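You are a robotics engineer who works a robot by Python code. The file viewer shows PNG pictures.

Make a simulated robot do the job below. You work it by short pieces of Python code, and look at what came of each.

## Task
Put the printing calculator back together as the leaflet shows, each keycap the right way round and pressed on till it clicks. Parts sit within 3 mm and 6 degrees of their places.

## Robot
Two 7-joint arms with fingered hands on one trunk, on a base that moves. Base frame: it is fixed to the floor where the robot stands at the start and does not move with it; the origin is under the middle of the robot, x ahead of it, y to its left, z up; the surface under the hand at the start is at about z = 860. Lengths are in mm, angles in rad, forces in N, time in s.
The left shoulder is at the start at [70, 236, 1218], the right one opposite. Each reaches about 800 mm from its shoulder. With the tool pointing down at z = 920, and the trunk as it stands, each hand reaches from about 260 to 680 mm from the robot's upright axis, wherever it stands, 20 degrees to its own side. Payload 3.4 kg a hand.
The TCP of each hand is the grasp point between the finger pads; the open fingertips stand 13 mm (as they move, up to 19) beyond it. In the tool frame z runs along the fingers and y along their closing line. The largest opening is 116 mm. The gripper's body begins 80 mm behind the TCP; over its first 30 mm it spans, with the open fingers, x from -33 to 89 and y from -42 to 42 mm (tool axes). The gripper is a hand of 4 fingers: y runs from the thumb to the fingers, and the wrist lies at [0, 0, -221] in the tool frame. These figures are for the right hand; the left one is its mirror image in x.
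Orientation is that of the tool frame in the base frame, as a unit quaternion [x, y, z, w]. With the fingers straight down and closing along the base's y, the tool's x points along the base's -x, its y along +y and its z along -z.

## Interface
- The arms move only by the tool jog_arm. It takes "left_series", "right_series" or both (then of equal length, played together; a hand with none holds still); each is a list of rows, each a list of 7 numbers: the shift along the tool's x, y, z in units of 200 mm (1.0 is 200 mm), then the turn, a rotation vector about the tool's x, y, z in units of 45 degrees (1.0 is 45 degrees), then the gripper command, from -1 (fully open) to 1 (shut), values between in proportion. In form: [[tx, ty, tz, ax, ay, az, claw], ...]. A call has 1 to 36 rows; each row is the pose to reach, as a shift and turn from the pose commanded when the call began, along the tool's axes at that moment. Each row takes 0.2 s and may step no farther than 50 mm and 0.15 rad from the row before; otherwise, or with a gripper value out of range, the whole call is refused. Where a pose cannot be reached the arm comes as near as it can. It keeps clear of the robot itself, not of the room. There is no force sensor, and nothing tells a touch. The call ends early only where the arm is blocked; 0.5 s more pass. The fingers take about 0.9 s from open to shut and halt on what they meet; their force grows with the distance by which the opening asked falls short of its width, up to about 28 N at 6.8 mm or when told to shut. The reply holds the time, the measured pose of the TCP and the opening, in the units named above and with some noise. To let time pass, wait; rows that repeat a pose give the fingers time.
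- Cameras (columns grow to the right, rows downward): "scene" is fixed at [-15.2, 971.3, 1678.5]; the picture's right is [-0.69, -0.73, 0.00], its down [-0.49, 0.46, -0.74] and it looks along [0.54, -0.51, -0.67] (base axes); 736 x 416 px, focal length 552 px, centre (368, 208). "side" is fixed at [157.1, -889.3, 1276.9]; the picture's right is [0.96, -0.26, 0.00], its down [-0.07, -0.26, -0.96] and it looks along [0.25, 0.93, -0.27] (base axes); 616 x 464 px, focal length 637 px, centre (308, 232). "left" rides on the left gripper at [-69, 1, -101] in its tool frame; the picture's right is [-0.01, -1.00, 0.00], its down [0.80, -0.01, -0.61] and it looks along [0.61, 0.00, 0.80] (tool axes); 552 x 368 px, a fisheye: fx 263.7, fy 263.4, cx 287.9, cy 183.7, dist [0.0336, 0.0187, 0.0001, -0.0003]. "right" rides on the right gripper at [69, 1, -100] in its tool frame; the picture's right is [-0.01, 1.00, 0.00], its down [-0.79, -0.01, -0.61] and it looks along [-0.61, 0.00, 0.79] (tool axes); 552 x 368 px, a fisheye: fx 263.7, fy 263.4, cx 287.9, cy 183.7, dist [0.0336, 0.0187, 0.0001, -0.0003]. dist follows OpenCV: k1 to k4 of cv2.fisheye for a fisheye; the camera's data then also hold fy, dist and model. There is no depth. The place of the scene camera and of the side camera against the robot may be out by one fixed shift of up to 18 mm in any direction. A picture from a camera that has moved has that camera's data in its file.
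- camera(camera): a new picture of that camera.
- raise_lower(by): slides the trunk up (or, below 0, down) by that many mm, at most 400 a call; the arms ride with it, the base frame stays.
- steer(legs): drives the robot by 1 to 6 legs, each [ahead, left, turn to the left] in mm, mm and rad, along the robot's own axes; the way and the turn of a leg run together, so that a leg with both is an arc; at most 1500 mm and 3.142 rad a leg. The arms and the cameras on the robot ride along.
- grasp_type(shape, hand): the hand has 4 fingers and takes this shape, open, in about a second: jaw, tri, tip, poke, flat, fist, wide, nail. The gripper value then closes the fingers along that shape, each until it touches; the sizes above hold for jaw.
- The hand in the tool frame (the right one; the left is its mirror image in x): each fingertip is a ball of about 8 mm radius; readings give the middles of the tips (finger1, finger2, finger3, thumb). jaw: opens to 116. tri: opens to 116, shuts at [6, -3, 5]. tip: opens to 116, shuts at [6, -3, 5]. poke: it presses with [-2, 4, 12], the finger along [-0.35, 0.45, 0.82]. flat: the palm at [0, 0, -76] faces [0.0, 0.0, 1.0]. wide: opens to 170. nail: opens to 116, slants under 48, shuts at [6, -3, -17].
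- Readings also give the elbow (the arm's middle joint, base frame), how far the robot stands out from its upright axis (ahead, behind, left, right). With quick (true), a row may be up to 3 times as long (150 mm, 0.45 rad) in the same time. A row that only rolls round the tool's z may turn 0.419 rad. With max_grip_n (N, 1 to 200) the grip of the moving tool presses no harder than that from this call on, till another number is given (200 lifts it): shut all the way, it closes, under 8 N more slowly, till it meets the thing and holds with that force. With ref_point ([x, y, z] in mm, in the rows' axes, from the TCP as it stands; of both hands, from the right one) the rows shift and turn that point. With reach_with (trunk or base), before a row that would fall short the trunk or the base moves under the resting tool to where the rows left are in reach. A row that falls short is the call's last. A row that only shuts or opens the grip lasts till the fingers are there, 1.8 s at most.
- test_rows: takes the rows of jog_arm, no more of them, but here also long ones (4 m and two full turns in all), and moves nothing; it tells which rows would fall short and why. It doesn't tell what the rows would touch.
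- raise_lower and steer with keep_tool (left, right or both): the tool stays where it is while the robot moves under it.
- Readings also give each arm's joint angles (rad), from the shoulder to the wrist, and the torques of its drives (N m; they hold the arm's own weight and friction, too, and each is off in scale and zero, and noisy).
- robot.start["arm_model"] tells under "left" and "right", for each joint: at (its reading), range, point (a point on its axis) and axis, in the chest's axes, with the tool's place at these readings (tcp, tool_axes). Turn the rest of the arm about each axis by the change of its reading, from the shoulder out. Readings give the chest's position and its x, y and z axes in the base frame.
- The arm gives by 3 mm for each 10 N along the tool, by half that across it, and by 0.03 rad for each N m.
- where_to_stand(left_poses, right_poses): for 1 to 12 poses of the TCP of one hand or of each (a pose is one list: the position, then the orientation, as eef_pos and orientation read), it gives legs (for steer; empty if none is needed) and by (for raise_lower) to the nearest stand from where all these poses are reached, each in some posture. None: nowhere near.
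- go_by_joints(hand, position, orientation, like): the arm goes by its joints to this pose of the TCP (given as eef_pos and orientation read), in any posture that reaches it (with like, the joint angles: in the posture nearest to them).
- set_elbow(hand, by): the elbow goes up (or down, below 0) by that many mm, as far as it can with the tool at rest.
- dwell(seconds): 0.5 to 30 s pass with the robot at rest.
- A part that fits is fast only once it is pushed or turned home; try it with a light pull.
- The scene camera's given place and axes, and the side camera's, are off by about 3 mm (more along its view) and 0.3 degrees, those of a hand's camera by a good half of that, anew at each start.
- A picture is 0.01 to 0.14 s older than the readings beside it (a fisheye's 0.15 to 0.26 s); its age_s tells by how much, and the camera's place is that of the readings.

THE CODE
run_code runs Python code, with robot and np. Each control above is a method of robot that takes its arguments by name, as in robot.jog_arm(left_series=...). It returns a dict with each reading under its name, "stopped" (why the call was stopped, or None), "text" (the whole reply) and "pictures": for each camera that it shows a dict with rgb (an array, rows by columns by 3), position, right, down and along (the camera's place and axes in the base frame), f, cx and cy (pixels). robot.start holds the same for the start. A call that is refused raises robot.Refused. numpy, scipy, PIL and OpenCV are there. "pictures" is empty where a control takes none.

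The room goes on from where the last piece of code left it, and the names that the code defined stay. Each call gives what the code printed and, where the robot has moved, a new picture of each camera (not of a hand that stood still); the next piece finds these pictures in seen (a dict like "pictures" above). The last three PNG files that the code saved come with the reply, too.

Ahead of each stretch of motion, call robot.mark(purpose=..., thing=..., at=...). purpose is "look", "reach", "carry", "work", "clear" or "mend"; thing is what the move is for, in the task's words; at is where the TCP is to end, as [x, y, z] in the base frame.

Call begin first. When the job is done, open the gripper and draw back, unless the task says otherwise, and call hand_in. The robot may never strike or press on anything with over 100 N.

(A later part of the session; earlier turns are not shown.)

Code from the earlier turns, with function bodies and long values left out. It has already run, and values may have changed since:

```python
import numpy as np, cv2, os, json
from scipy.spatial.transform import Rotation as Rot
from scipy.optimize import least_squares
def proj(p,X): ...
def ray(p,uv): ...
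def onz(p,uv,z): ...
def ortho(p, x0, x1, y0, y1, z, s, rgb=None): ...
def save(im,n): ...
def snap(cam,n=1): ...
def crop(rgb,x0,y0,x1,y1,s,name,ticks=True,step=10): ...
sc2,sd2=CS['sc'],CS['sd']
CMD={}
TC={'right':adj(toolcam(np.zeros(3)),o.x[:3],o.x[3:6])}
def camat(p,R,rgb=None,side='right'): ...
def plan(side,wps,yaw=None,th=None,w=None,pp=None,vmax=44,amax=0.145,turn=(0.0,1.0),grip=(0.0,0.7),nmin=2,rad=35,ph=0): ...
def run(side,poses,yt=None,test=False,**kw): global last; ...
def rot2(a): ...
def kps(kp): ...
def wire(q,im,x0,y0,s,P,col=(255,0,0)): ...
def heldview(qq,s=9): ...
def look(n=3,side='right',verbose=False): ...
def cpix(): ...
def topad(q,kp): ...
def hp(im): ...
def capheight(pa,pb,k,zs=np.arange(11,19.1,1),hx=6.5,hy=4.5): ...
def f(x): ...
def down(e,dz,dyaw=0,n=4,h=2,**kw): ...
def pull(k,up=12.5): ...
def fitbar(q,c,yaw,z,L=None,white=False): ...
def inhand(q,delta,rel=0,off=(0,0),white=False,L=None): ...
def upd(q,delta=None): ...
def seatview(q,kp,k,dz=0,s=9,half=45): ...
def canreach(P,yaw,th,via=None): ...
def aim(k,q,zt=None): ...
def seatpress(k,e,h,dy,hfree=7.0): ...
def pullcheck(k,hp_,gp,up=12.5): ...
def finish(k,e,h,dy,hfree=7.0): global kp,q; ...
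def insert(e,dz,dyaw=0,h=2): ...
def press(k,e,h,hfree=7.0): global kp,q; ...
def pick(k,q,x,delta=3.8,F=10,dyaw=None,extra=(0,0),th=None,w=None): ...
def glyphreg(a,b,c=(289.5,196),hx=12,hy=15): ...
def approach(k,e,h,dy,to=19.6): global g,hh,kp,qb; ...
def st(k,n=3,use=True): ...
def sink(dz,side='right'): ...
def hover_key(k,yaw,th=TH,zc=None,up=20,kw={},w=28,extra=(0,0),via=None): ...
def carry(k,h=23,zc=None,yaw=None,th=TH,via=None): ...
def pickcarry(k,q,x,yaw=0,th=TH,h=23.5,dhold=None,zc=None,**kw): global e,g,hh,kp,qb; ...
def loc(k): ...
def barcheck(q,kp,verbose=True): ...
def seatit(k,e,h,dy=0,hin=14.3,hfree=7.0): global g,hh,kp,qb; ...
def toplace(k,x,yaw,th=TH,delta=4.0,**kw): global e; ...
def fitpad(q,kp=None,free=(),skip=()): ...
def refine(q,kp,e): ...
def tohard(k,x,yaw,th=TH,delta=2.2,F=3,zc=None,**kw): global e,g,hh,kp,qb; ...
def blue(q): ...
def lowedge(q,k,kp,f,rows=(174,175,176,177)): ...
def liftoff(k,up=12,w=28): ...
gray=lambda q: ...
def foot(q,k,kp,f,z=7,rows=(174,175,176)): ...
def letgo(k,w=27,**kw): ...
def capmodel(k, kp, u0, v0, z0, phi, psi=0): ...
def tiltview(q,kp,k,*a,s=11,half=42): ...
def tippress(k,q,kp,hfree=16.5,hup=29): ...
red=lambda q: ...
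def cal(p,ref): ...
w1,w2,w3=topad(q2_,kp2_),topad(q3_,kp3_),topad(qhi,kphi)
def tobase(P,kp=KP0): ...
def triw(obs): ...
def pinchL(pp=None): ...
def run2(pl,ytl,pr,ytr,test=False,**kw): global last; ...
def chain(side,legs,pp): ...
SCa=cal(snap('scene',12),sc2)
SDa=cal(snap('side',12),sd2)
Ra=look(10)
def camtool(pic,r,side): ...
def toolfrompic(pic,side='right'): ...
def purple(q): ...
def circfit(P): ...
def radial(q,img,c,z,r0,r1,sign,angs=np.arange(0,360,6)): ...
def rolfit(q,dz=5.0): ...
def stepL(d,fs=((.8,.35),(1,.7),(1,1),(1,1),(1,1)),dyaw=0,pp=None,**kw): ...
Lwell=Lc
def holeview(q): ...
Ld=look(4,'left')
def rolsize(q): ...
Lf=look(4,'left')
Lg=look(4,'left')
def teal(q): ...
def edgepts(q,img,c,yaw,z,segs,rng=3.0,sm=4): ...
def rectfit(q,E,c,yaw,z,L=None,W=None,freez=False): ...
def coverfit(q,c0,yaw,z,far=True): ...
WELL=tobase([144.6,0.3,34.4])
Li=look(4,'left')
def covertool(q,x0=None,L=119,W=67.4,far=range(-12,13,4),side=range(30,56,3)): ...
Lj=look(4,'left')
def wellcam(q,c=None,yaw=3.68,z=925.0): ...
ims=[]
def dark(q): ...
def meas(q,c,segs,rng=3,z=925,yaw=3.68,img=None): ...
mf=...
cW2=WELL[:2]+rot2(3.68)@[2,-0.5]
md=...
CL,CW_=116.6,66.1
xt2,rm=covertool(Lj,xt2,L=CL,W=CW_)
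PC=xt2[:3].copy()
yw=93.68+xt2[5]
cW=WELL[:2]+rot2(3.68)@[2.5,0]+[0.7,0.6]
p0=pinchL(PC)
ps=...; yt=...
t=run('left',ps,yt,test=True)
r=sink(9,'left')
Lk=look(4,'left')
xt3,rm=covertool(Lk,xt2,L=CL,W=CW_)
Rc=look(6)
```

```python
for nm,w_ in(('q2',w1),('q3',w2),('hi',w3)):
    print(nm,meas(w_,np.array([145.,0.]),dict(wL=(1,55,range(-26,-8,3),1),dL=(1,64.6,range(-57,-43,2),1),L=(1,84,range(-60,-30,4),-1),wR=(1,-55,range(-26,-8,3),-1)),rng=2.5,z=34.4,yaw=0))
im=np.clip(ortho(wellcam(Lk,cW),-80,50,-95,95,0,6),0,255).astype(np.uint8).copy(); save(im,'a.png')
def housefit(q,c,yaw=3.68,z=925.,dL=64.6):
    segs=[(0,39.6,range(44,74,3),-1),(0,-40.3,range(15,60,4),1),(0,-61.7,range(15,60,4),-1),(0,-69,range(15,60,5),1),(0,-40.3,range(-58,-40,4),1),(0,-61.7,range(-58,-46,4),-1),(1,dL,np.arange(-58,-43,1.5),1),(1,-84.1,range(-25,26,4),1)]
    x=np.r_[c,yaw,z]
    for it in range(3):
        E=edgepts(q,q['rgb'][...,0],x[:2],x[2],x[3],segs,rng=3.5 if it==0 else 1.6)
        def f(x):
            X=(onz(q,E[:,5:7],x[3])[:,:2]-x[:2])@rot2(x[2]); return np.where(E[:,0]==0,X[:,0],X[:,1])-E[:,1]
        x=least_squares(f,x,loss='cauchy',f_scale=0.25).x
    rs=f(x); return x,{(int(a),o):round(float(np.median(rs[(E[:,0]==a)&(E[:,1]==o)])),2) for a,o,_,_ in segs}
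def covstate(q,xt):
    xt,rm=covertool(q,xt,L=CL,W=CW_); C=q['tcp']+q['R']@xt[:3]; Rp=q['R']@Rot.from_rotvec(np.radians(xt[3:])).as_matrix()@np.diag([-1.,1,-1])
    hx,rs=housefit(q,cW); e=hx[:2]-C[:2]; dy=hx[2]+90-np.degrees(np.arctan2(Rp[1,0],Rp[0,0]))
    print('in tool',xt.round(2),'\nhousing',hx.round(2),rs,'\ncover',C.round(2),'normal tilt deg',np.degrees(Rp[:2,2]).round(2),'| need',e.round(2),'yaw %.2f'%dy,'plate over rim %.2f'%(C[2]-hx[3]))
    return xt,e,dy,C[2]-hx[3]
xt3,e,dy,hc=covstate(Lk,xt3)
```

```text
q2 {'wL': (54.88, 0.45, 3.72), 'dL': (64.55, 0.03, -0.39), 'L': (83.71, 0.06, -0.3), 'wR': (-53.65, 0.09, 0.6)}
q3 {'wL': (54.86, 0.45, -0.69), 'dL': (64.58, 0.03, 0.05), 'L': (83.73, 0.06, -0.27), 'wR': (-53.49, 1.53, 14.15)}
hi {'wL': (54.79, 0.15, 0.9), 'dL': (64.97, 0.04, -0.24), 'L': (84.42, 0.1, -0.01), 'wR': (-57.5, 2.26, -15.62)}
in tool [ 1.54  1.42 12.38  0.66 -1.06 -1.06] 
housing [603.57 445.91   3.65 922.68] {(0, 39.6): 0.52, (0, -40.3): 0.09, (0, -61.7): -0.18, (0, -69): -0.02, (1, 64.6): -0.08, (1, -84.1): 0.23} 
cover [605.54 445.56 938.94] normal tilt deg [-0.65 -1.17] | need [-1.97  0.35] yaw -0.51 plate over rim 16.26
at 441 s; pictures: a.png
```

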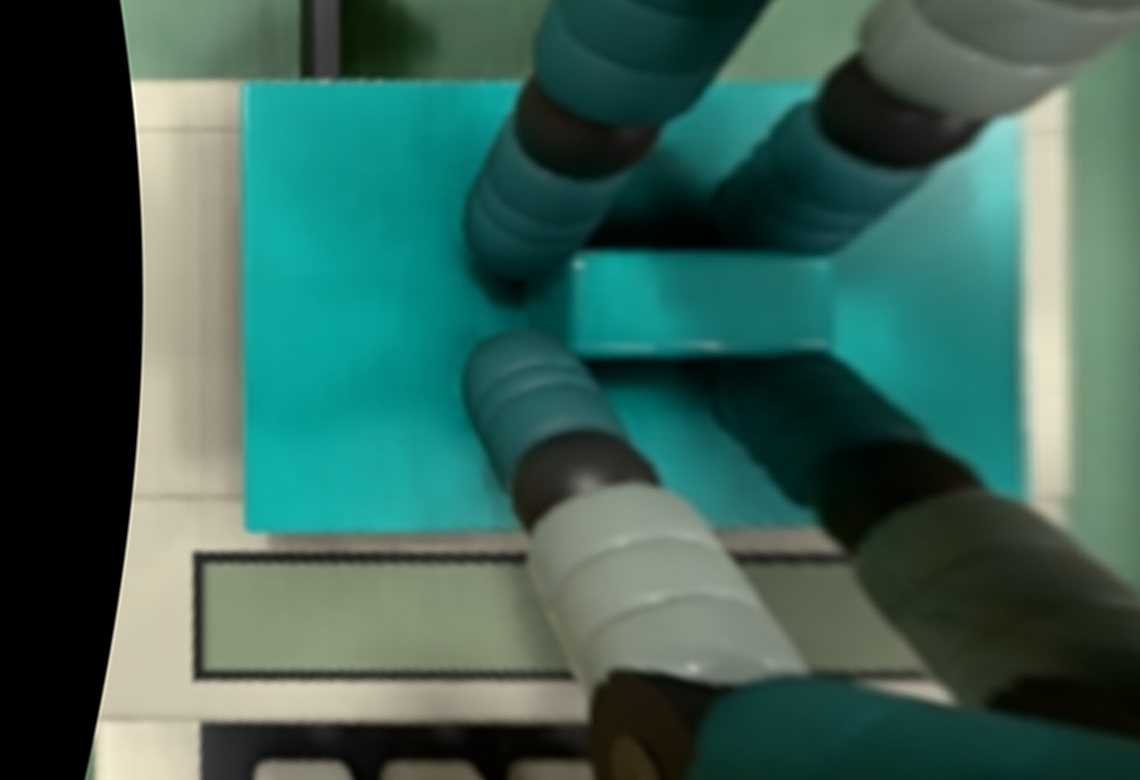

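```python
PC=xt3[:3].copy()
r=stepL([e[0]*0.9,e[1]*0.9,-6.0],dyaw=dy,pp=PC); print(r['left_fingertips'],r['left_joint torques'])
Lk=look(4,'left'); xt3,e,dy,hc=covstate(Lk,xt3)
Rc=look(6); sd_=cal(snap('side',6),sd2)
save(crop(np.clip(Rc['rgb']*1.1,0,255),250,205,345,295,8,None),'a.png'); save(crop(sd_['rgb'],310,190,380,230,14,None),'b.png')
```

```text
t 441.9 rows 5 tcp [604.4 447.8 945.5] err [-1.3 -1.6 -0. ] rot err [-0.08 -0.08 -0.04] w 9.7 chest z 1289.8
[[-19.7, 12.1, 3.7], [19.3, 12.2, 4.3], [19.7, -12.6, 4.4], [-19.7, -10.6, 3.9]] [12.56, 0.27, 5.27, 0.81, 0.01, 0.03, -0.08]
in tool [ 1.72  1.55 12.55  0.6   0.53 -0.77] 
housing [602.68 446.85   3.39 923.37] {(0, 39.6): 0.17, (0, -40.3): 0.07, (0, -61.7): -0.2, (0, -69): -0.01, (1, 64.6): -0.09, (1, -84.1): 0.17} 
cover [602.58 446.19 933.76] normal tilt deg [-0.73  0.54] | need [0.1  0.66] yaw 0.15 plate over rim 10.39
at 442 s; pictures: scene, left, side, a.png, b.png
```

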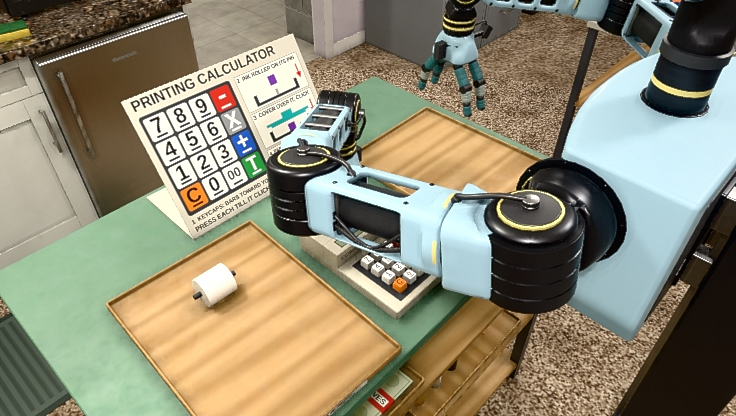

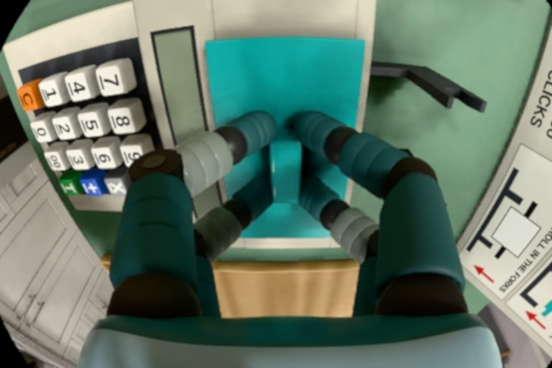

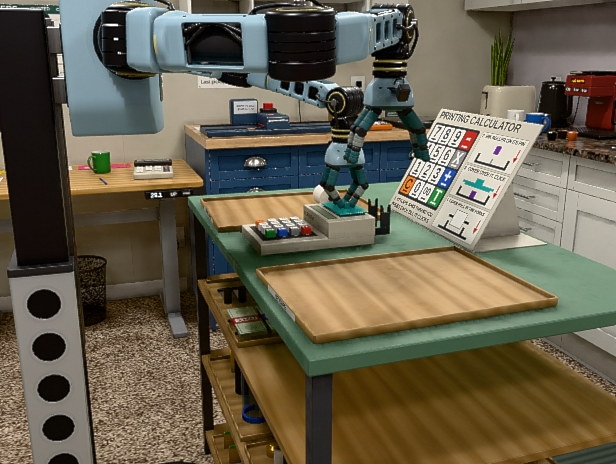

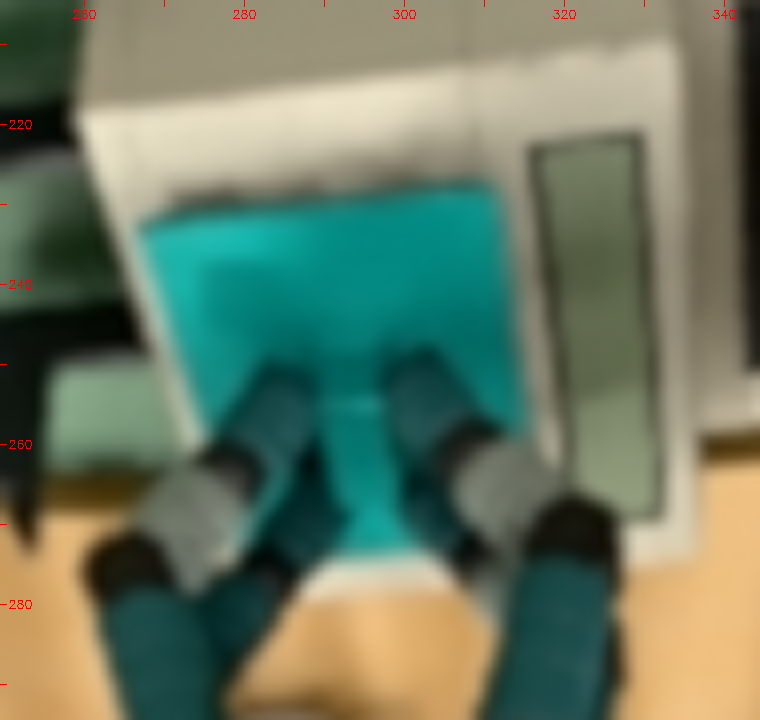

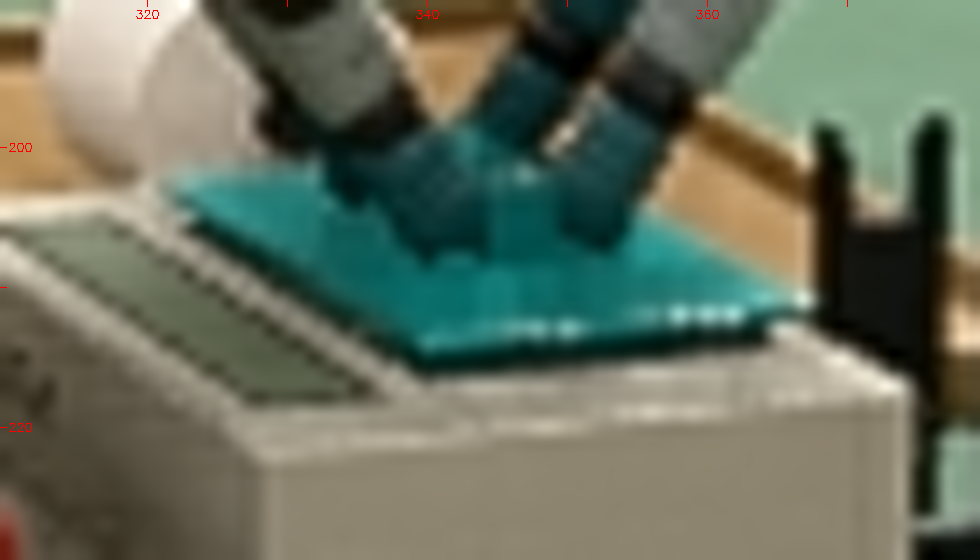

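```python
r=stepL([0.05,0.65,-5.5],fs=((1,.1),(1,.4),(1,.75),(1,1),(1,1),(1,1)),pp=PC); print(r['left_fingertips'],r['left_joint torques'])
Lk=look(4,'left'); xt3,e,dy,hc=covstate(Lk,xt3)
sd_=cal(snap('side',6),sd2); save(crop(sd_['rgb'],310,190,380,230,14,None),'b.png')
```

```text
t 443.2 rows 6 tcp [604.  448.2 944.2] err [-1.8 -1.9  4.2] rot err [-0.48 -0.33  0.12] w 9.8 chest z 1289.4
[[-19.7, 12.1, 3.7], [19.3, 12.2, 4.3], [19.7, -12.6, 4.4], [-19.7, -10.6, 3.9]] [9.66, 0.27, 3.45, 0.03, -0.16, -0.1, -0.08]
in tool [ 1.99  1.45 12.83  1.39  2.59 -0.95] 
housing [603.37 446.98   3.57 923.71] {(0, 39.6): 0.07, (0, -40.3): 0.03, (0, -61.7): -0.17, (0, -69): -0.01, (1, 64.6): -0.07, (1, -84.1): 0.05} 
cover [603.04 446.53 931.71] normal tilt deg [-1.79  3.01] | need [0.33 0.45] yaw 0.11 plate over rim 8.00
at 443 s; pictures: scene, side, b.png
```

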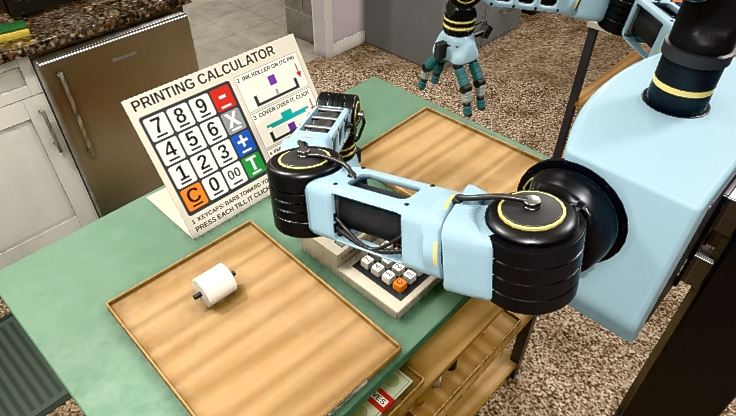

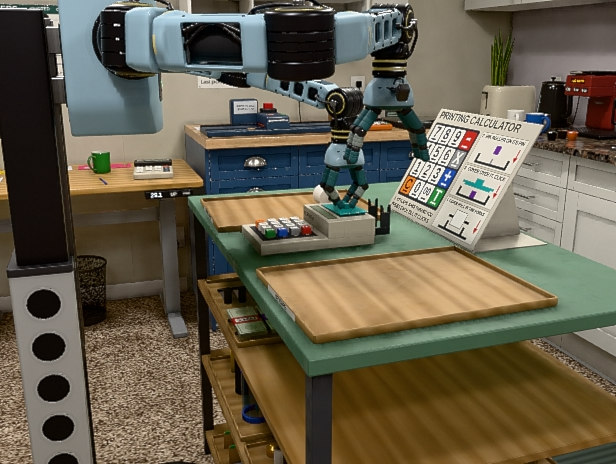

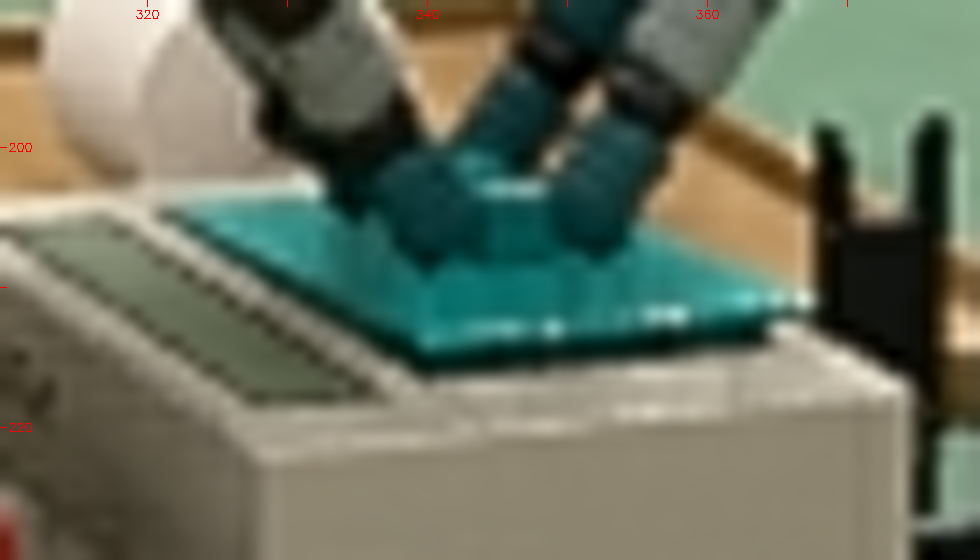

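```python
c=CMD['left']; p0=c['p'].copy()
r=run('left',[(p0+d,c['R'],c['c']) for d in([0,0.4,3.6],[0.1,1.2,4.0],[0.1,1.2,3.0],[0.1,1.2,1.5],[0.1,1.2,0.3],[0.1,1.2,0.3],[0.1,1.2,0.3])]); print(r['left_fingertips'],r['left_joint torques'])
Lk=look(4,'left'); xt3,e,dy,hc=covstate(Lk,xt3)
sd_=cal(snap('side',6),sd2); save(crop(sd_['rgb'],310,190,380,230,14,None),'b.png')
```

```text
t 444.7 rows 7 tcp [604.4 448.6 944.1] err [-1.5 -2.7  3.8] rot err [-0.48 -0.33  0.12] w 9.8 chest z 1289.4
[[-19.7, 12.1, 3.7], [19.3, 12.2, 4.3], [19.7, -12.6, 4.4], [-19.7, -10.6, 3.9]] [9.77, 1.06, 2.87, 0.43, -0.27, 0.35, 0.0]
in tool [ 2.19  1.46 12.85  1.44  2.51 -0.56] 
housing [603.2  446.99   3.59 923.56] {(0, 39.6): 0.19, (0, -40.3): 0.05, (0, -61.7): -0.21, (0, -69): -0.03, (1, 64.6): -0.1, (1, -84.1): 0.09} 
cover [603.44 446.71 931.6 ] normal tilt deg [-1.84  2.95] | need [-0.24  0.28] yaw 0.53 plate over rim 8.03
at 445 s; pictures: scene, side, b.png
```

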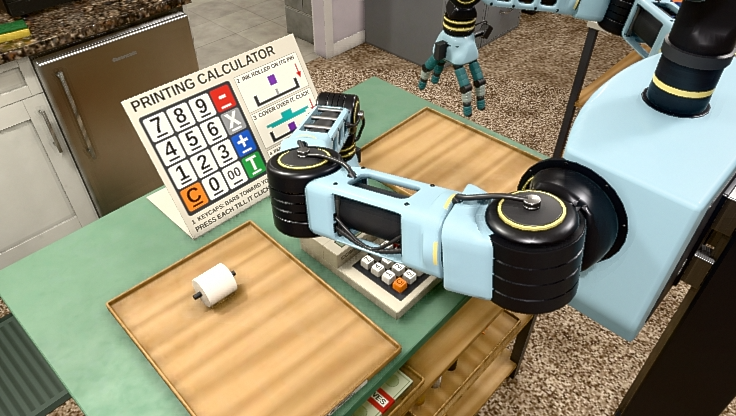

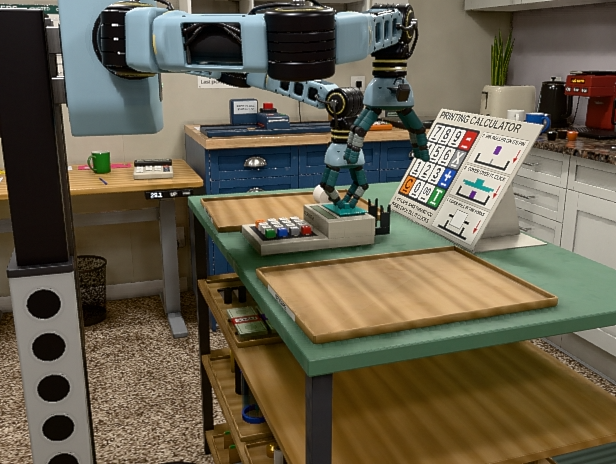

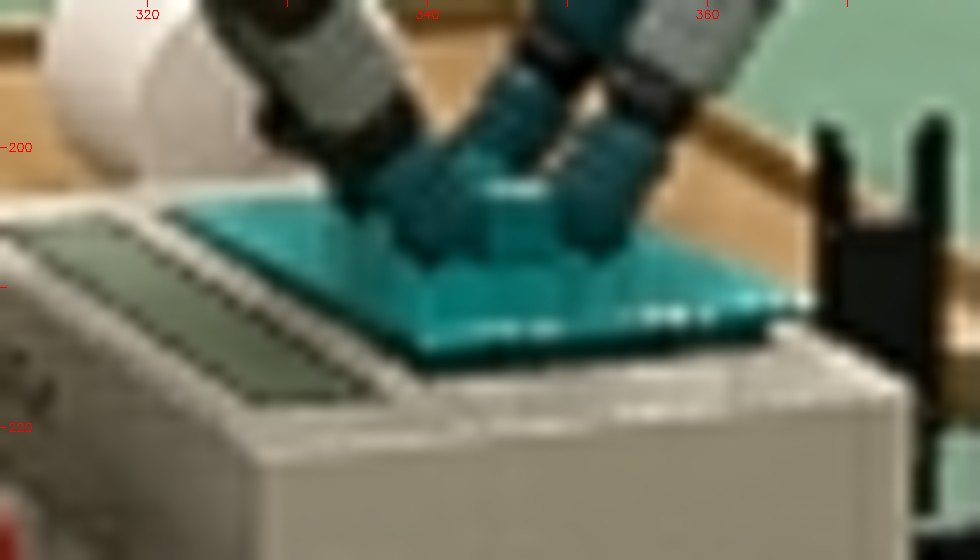

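```python
sd_=cal(snap('side',16),sd2); Rc=look(12)
def coledge(img,cols,r0,r1,sg):
    out=[]
    for c_ in cols:
        v=cv2.resize(img[r0:r1,c_:c_+1].astype(np.float32),(1,(r1-r0)*10),interpolation=cv2.INTER_CUBIC)[:,0]; g_=np.gradient(v)*sg; i=g_.argmax(); w=np.clip(g_-0.5*g_[i],0,None); w[:max(i-15,0)]=0; w[i+15:]=0
        out.append((c_,r0+((w*np.arange(len(v))).sum()/w.sum()+.5)/10-.5))
    return np.array(out)
a=sd_['rgb']; top=coledge(a[...,1]+a[...,2],range(341,364),211,218,-1); bot=coledge(a[...,0],range(341,363),212,220,1)
W0=wellcam(sd_)
def onplaney(p,uv,y): D=ray(p,uv); o=p['position']; return o+D*((y-o[1])/D[:,1])[:,None]
T_=onplaney(W0,top,-58.3); B_=onplaney(W0,bot,-55)
print('plate edge',np.polyfit(T_[:,0],T_[:,2],1),'rim edge',np.polyfit(B_[:,0],B_[:,2],1))
e0=cal(SDa,sd2); rim=coledge(e0['rgb'][...,0],range(342,362),212,220,1); R_=onplaney(W0,rim,-55); print('rim without cover',np.polyfit(R_[:,0],R_[:,2],1))
save(np.vstack([crop(sd_['rgb'],315,198,375,226,17,None),crop(SDa['rgb'],315,198,375,226,17,None)]),'a.png')
save(np.hstack([crop(np.clip(Rc['rgb']*1.2,0,255),258,215,322,285,9,None),crop(np.clip(Ra['rgb']*1.2,0,255),258,215,322,285,9,None)]),'b.png')
save(np.clip(ortho(wellcam(Lk,np.array([603.2,446.99]),3.59,923.56),-50,50,-90,80,0,7),0,255).astype(np.uint8),'c.png')
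```

```text
plate edge [0.02011828 6.59892443] rim edge [0.00598627 0.45310811]
rim without cover [-0.03973531  0.4623415 ]
at 445 s; pictures: a.png, b.png, c.png
```

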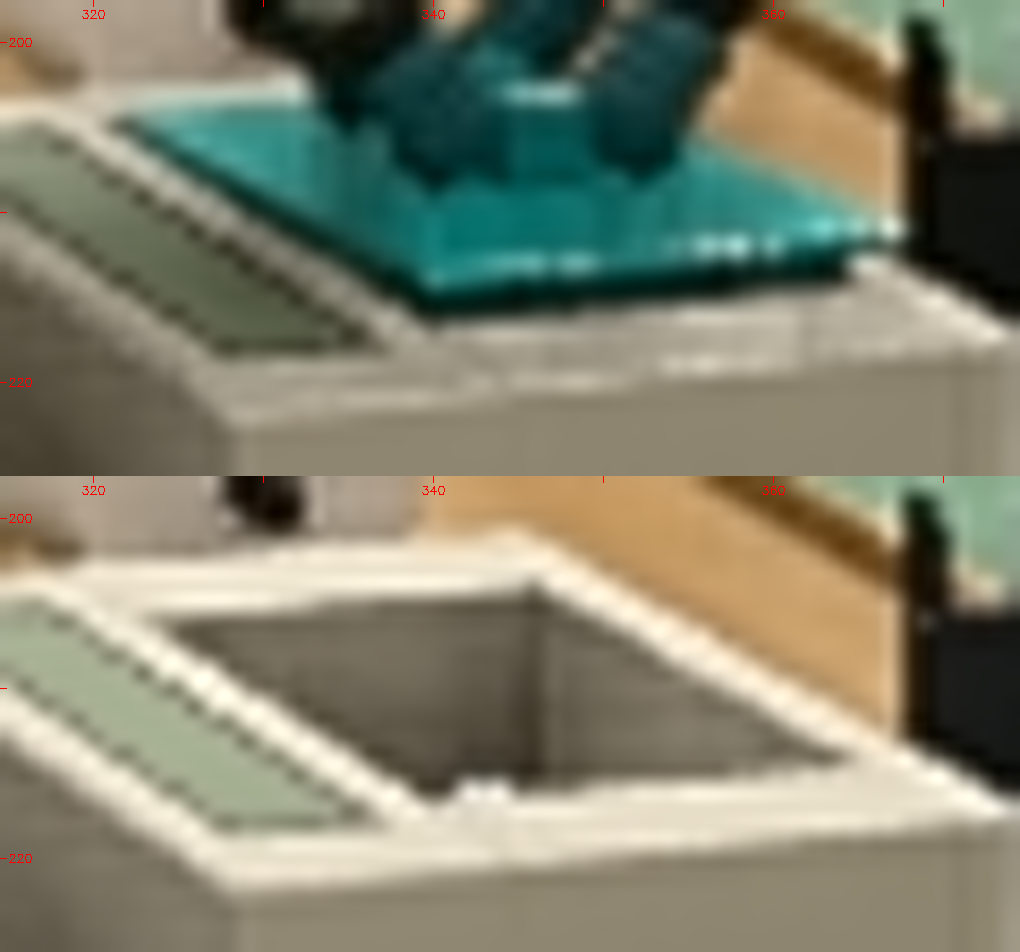

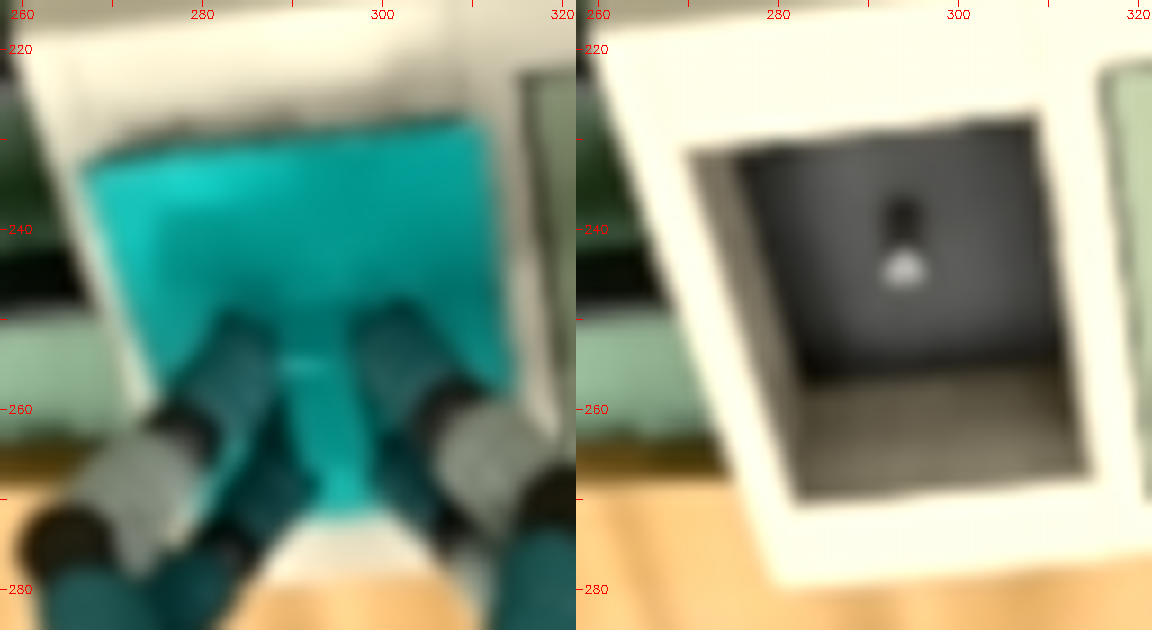

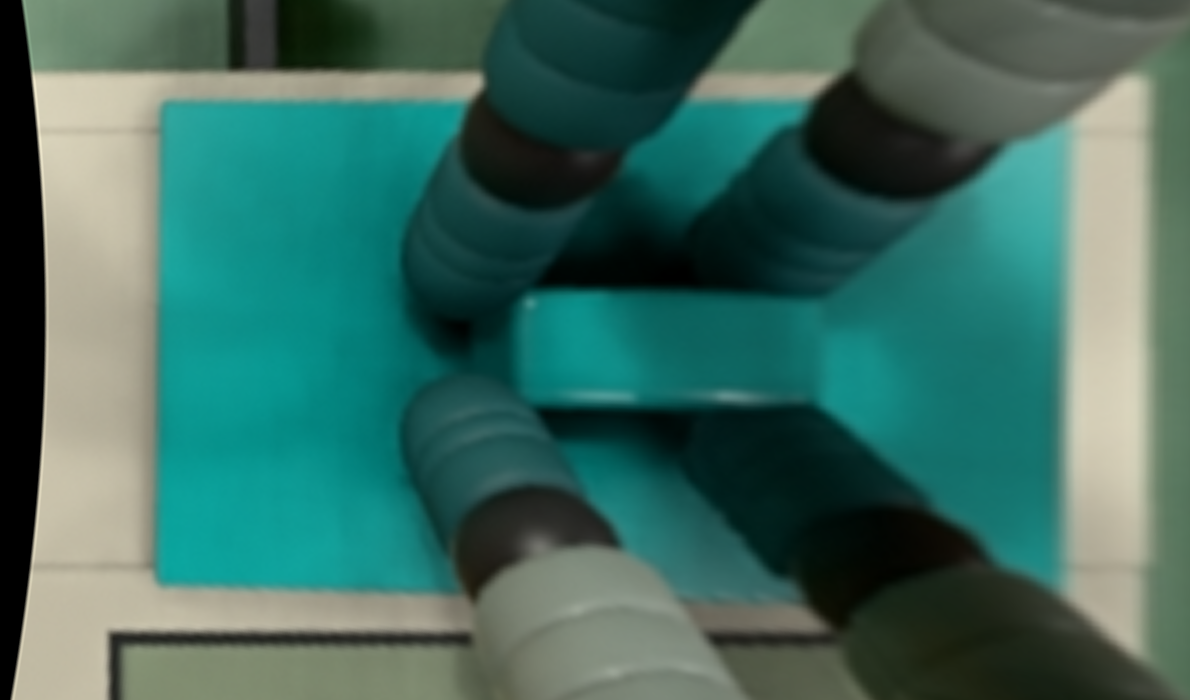

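```python
r=stepL([-0.2,0.8,5.0],fs=((0,.6),(0,1),(.5,1),(1,1),(1,1),(1,1)),dyaw=0.3,pp=PC); print(r['left_fingertips'],r['left_joint torques'])
Lk=look(4,'left'); xt3,e,dy,hc=covstate(Lk,xt3)
sd_=cal(snap('side',6),sd2); save(crop(sd_['rgb'],310,190,380,230,14,None),'b.png')
```

```text
t 446.5 rows 6 tcp [606.1 451.2 944.6] err [ 0.4 -0.9 -0.7] rot err [ 0.24 -0.08  0.15] w 8.5 chest z 1289.2
[[-19.7, 12.1, 3.7], [18.9, 14.5, 5.0], [18.9, -12.5, 5.1], [-17.5, -10.1, 4.2]] [13.64, -0.17, 5.73, 0.43, 0.03, 0.11, -0.06]
in tool [ 2.27  1.33 12.85  0.38  1.02 -0.82] 
housing [603.89 447.45   3.54 923.24] {(0, 39.6): 0.25, (0, -40.3): 0.05, (0, -61.7): -0.23, (0, -69): -0.03, (1, 64.6): -0.11, (1, -84.1): 0.08} 
cover [604.52 448.91 931.82] normal tilt deg [-0.55  0.77] | need [-0.63 -1.46] yaw -0.24 plate over rim 8.59
at 447 s; pictures: scene, side, b.png
```

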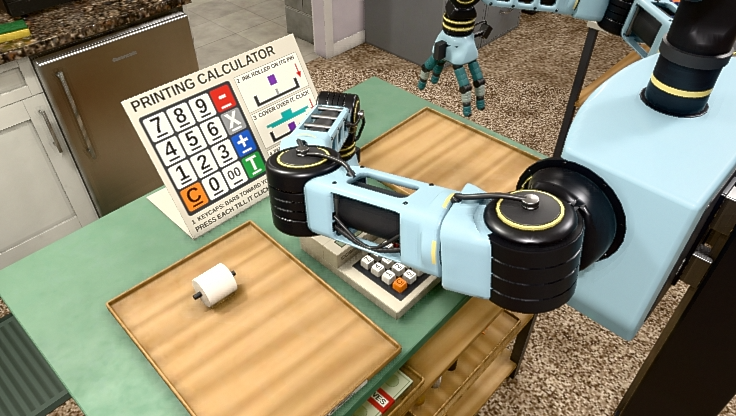

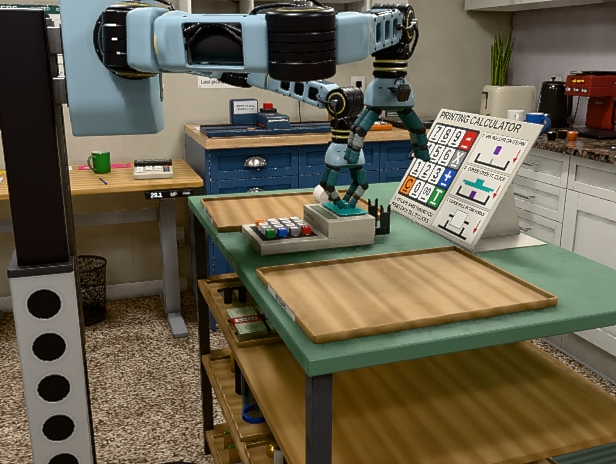

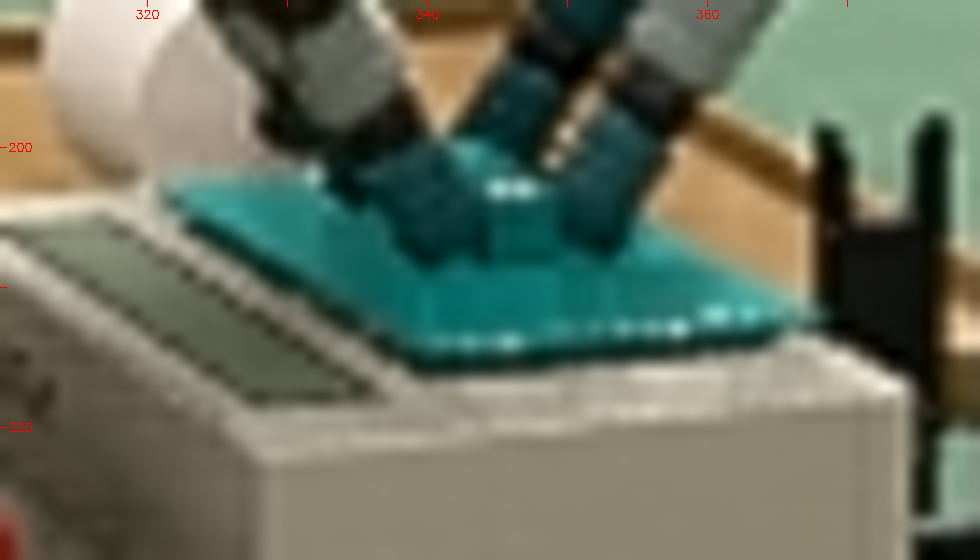

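```python
robot.mark(purpose='work',thing='cover',at=[round(float(v),1) for v in CMD['left']['p']+[-0.3,-0.4,-9]])
r=stepL([-0.3,-0.4,-9.0],fs=((0,.2),(.3,.4),(.7,.6),(1,.8),(1,1),(1,1),(1,1)),pp=PC); print(r['left_fingertips'],r['left_joint torques'])
Lk=look(4,'left'); xt3,e,dy,hc=covstate(Lk,xt3)
sd_=cal(snap('side',6),sd2); save(crop(sd_['rgb'],310,190,380,230,14,None),'b.png')
```

```text
t 448.6 rows 7 tcp [603.5 450.9 939.3] err [-1.9 -0.8  3. ] rot err [-0.07 -0.41  0.23] w 8.8 chest z 1287.7
[[-19.2, 11.1, 2.6], [18.9, 13.0, 4.1], [19.1, -13.0, 4.1], [-17.5, -10.1, 4.2]] [8.43, 0.46, 2.89, 0.17, 0.1, 0.11, -0.1]
in tool [ 2.29  1.04 12.38  0.22 -0.1  -0.75] 
housing [602.75 447.48   3.68 923.23] {(0, 39.6): 0.11, (0, -40.3): 0.06, (0, -61.7): -0.29, (0, -69): -0.01, (1, 64.6): -0.08, (1, -84.1): 0.09} 
cover [602.69 448.75 928.08] normal tilt deg [-0.6   0.01] | need [ 0.06 -1.28] yaw -0.07 plate over rim 4.85
at 449 s; pictures: scene, left, side, b.png
```

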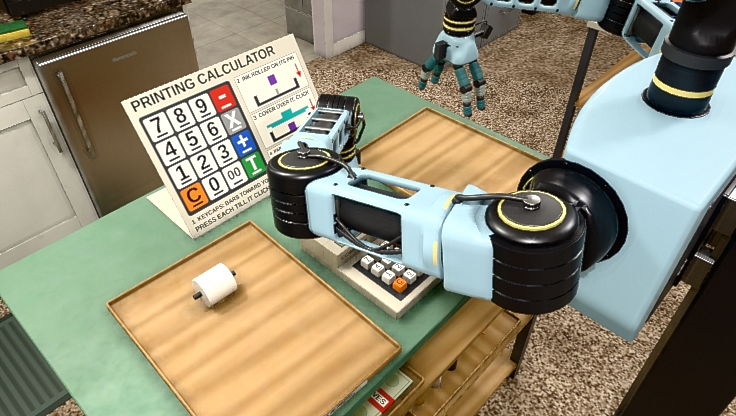

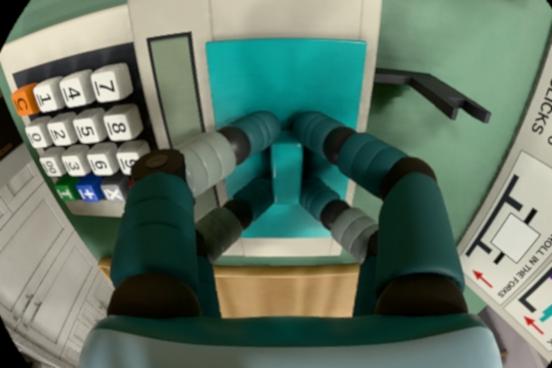

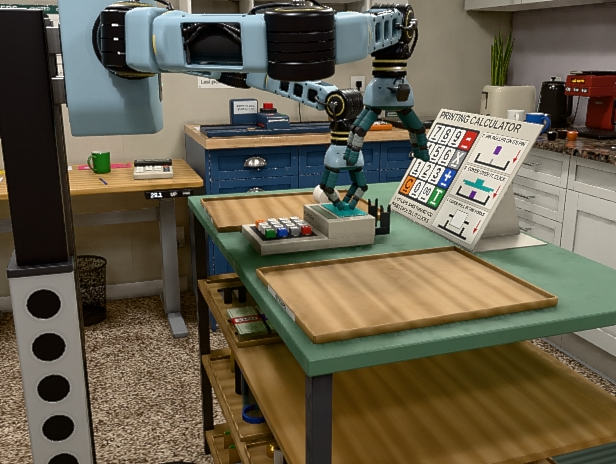

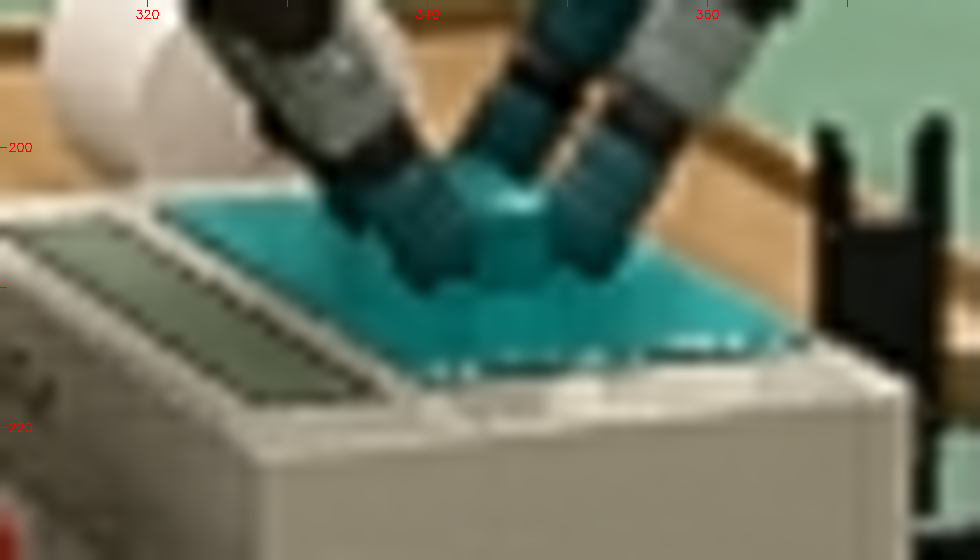

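```python
r=stepL([0,0,-3.0],fs=((1,.6),(1,1),(1,1),(1,1)),pp=PC); print(r['left_fingertips'],r['left_joint torques'])
Lp=look(4,'left'); xtp,e,dy,hcp=covstate(Lp,xt3)
r=stepL([0,0,11.5],fs=((1,.35),(1,.7),(1,1),(1,1),(1,1)),pp=PC,max_grip_n=3); print(r['left_fingertips'],r['left_joint torques'])
Lq2=look(4,'left'); xtq,e,dy,hcq=covstate(Lq2,xtp+[0,0,2,0,0,0])
sd_=cal(snap('side',6),sd2); save(crop(sd_['rgb'],310,190,380,230,14,None),'b.png')
```

```text
t 449.8 rows 4 tcp [603.8 450.9 939. ] err [-1.6 -0.8  5.7] rot err [-0.15 -0.33  0.23] w 9.2 chest z 1289.7
[[-18.4, 10.8, 3.7], [18.9, 13.0, 4.1], [19.1, -13.0, 4.1], [-19.3, -10.1, 4.2]] [6.0, -0.19, 1.52, 0.73, 0.16, -0.54, -0.05]
in tool [ 2.23  1.27 12.22  0.27 -0.22 -0.83] 
housing [602.69 447.42   3.64 923.1 ] {(0, 39.6): 0.15, (0, -40.3): 0.07, (0, -61.7): -0.26, (0, -69): -0.01, (1, 64.6): -0.1, (1, -84.1): 0.1} 
cover [602.74 448.77 928.  ] normal tilt deg [-0.62 -0.04] | need [-0.05 -1.35] yaw -0.18 plate over rim 4.89
t 451.1 rows 5 tcp [604.6 451.4 941.6] err [-0.8 -0.3 -3.2] rot err [ 0.33 -0.15  0.23] w 10.0 chest z 1288.8
[[-18.4, 10.8, 3.7], [18.8, 13.3, 4.3], [19.1, -13.0, 4.1], [-19.3, -10.1, 4.2]] [15.38, -0.93, 7.27, 0.51, 0.15, -0.09, -0.04]
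in tool [ 2.88  1.42 13.8   1.1   0.36 -0.8 ] 
housing [604.26 447.25   3.54 922.89] {(0, 39.6): 0.23, (0, -40.3): 0.06, (0, -61.7): -0.24, (0, -69): -0.01, (1, 64.6): -0.11, (1, -84.1): 0.09} 
cover [604.31 448.8  928.01] normal tilt deg [-1.22 -0.01] | need [-0.05 -1.54] yaw -0.24 plate over rim 5.12
at 451 s; pictures: scene, side, b.png
```

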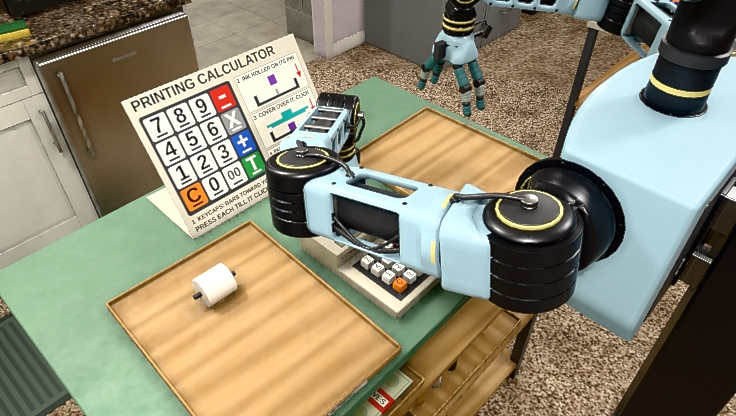

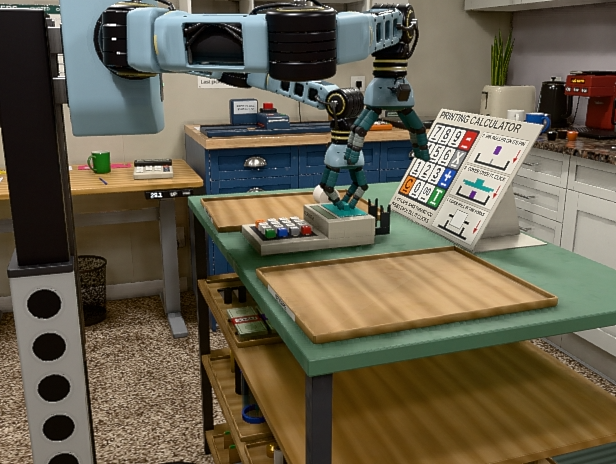

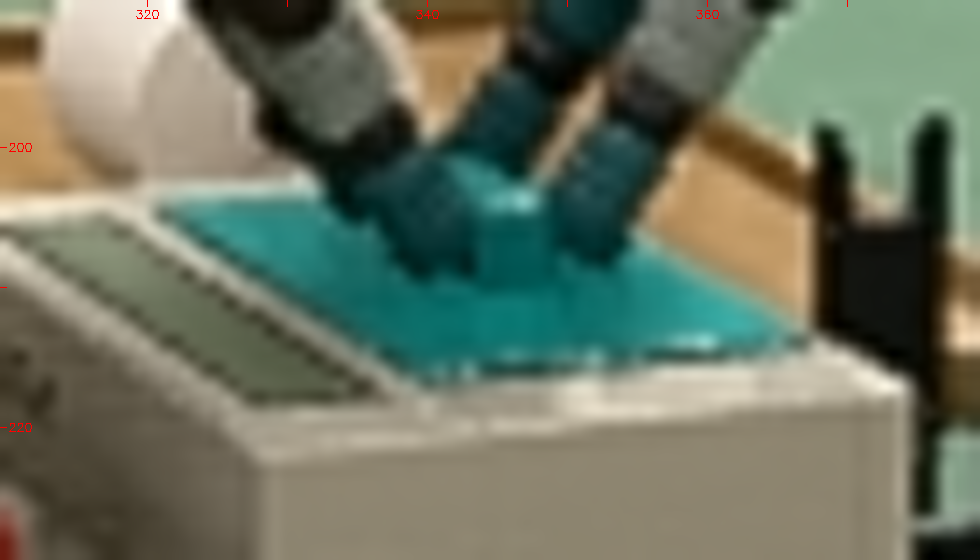

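```python
def recal(q): n=camat(q['tcp'],q['R'],q['rgb'],'left'); n['tcp'],n['R']=q['tcp'],q['R']; return n
Lg,Lj,Lf,Lwell,Ld,Li=[recal(q_) for q_ in(Lg,Lj,Lf,Lwell,Ld,Li)]
def rollwire(q,im,x0,y0,s,m):
    c=np.array(m[:3]); a=np.array([-np.sin(np.radians(m[3])),np.cos(np.radians(m[3])),0]); b=np.cross(a,[0,0,1.]); t=np.linspace(0,2*np.pi,24,endpoint=False)[:,None]
    for r_,l,col in((m[4],m[5]/2,(255,0,0)),(m[7],m[6]/2,(0,200,0))):
        for sg in(1,-1): wire(q,im,x0,y0,s,c+a*l*sg+r_*(np.cos(t)*b+np.sin(t)*[0,0,1.]),col)
    return im
def showroll(m):
    A=[rollwire(q_,crop(q_['rgb'],x0,y0,x0+w,y0+h,s,None),x0,y0,s,m) for q_,x0,y0,w,h,s in((Lg,385,35,160,140,4),(Lj,370,25,128,112,5))]
    B=[rollwire(q_,crop(q_['rgb'],x0,y0,x0+w,y0+h,s,None),x0,y0,s,m) for q_,x0,y0,w,h,s in((Lf,0,98,80,70,8),(SCa,182,256,64,56,10))]
    save(np.vstack([np.hstack(A),np.hstack(B)]),'a.png')
M=[652,722,892,1,25,56,86,4]
showroll(M)
```

```text
at 451 s; pictures: a.png
```

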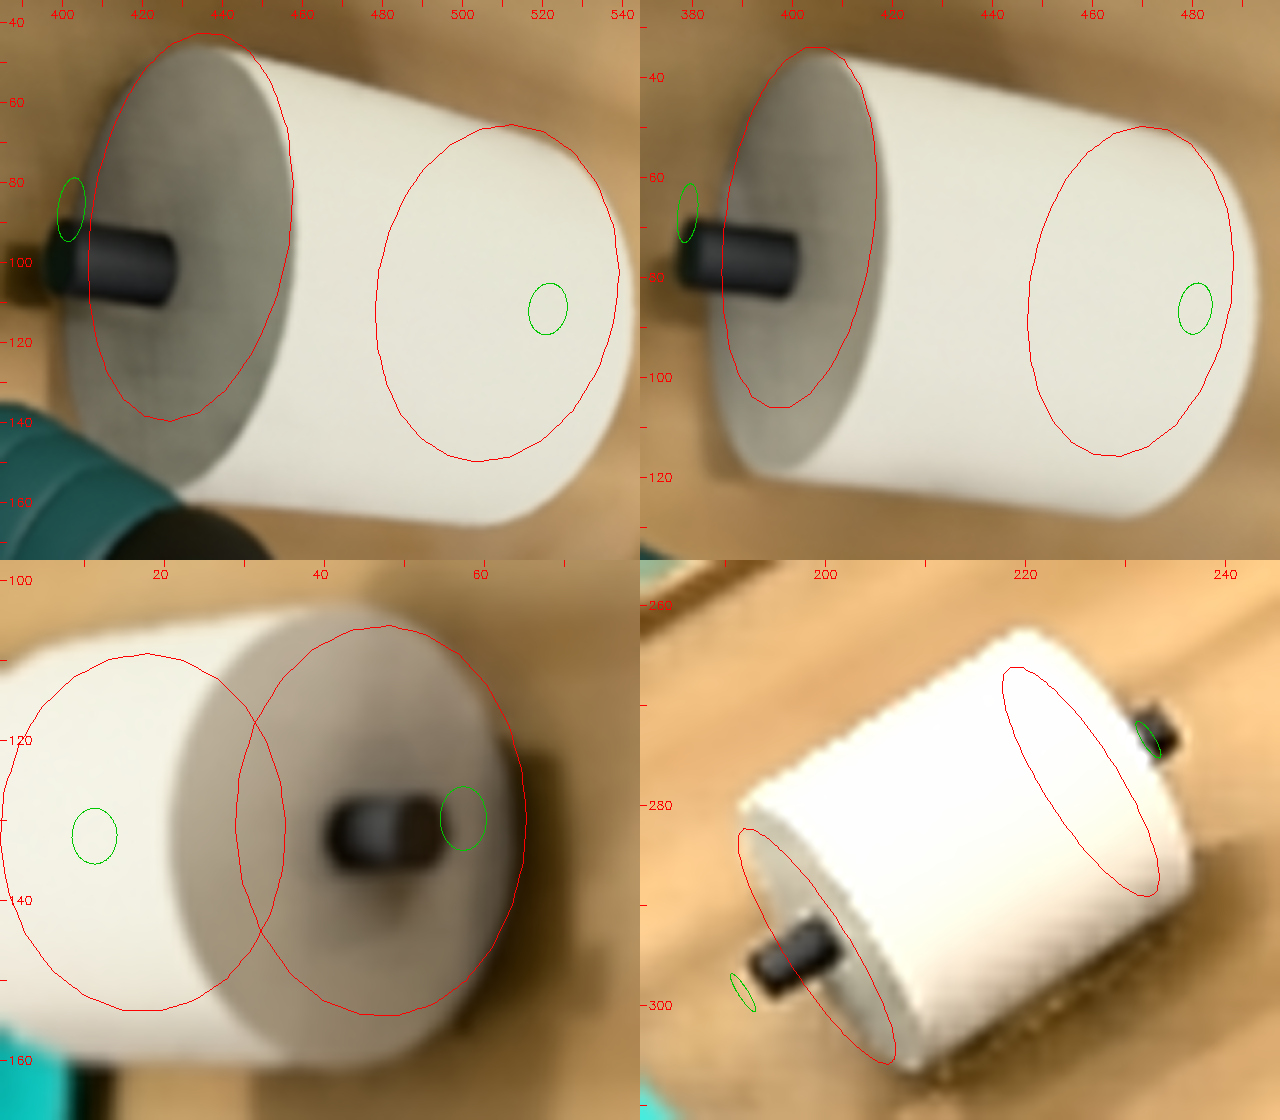

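```python
def axes_(m): a=np.array([-np.sin(np.radians(m[3])),np.cos(np.radians(m[3])),0]); return np.array(m[:3]),a,np.cross(a,[0,0,1.])
def rcirc(q,m,uv,sg):
    c,a,b=axes_(m); c=c+a*sg*m[5]/2; D=ray(q,uv)[0]; o=q['position']; X=o+D*((c-o)@a)/(D@a); v=X-c; Xc=c+v/np.linalg.norm(v)*m[4]
    t=np.cross(a,v); t/=np.linalg.norm(t); u0=proj(q,Xc)[0]; u1=proj(q,Xc+t*.1)[0]; n=np.array([u1[1]-u0[1],u0[0]-u1[0]]); return (np.array(uv)-u0)@n/np.linalg.norm(n)
def rsil(q,m,uv):
    c,a,b=axes_(m); D=ray(q,uv)[0]; n=np.cross(D,a); n/=np.linalg.norm(n); return (abs((c-q['position'])@n)-m[4])*q['f']/np.linalg.norm(c-q['position'])
def rend(q,m,uv,sg): c,a,b=axes_(m); return proj(q,c+a*sg*m[6]/2)[0]-uv
def f(m):
    return np.r_[[rcirc(Lg,m,u,1) for u in((434,45.5),(458.3,92),(401,115))],rcirc(Lg,m,(542.3,108),-1),rsil(Lg,m,(480,57.5)),rsil(Lg,m,(480,163.5)),rend(Lg,m,(400,98.7),1),
      [rcirc(Lj,m,u,1) for u in((404,34.5),(418.8,70),(383,88),(397,119.3))],rcirc(Lj,m,(492.8,84),-1),rsil(Lj,m,(440,42.8)),rsil(Lj,m,(440,124.8)),rend(Lj,m,(379.3,75.8),1),
      [rcirc(Lf,m,u,-1) for u in((44,102.7),(21,131),(43,161),(63.3,131))],rend(Lf,m,(52.3,132),-1),0.3*rend(SCa,m,(193.8,297),1),0.3*rend(SCa,m,(233.7,272.4),-1)]
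o=least_squares(f,[648,722,896,1,29,56,86]); M=np.r_[o.x,4.5]; print(M.round(2),f(o.x).round(1))
showroll(M)
save(np.hstack([crop(np.clip(Ld['rgb']*1.3,0,255),200,0,375,125,4,None),crop(np.clip(Lp['rgb']*1.5,0,255),360,30,500,155,4,None)]),'b.png')
save(crop(np.clip(Lwell['rgb']*1.3,0,255),210,15,365,130,7,None),'c.png')
```

```text
[647.63 723.93 895.57   2.17  28.58  56.12  83.72   4.5 ] [ 0.3  1.4 -0.6  1.9 -1.2  0.6  0.9  0.2 -1.2 -1.7  0.7  0.5 -1.8 -0.2  0.3 -1.3 -0.1  2.2  0.3 -0.3 -0.2  0.   0.5 -0.4  0.7 -0.6  0.5]
at 451 s; pictures: a.png, b.png, c.png
```

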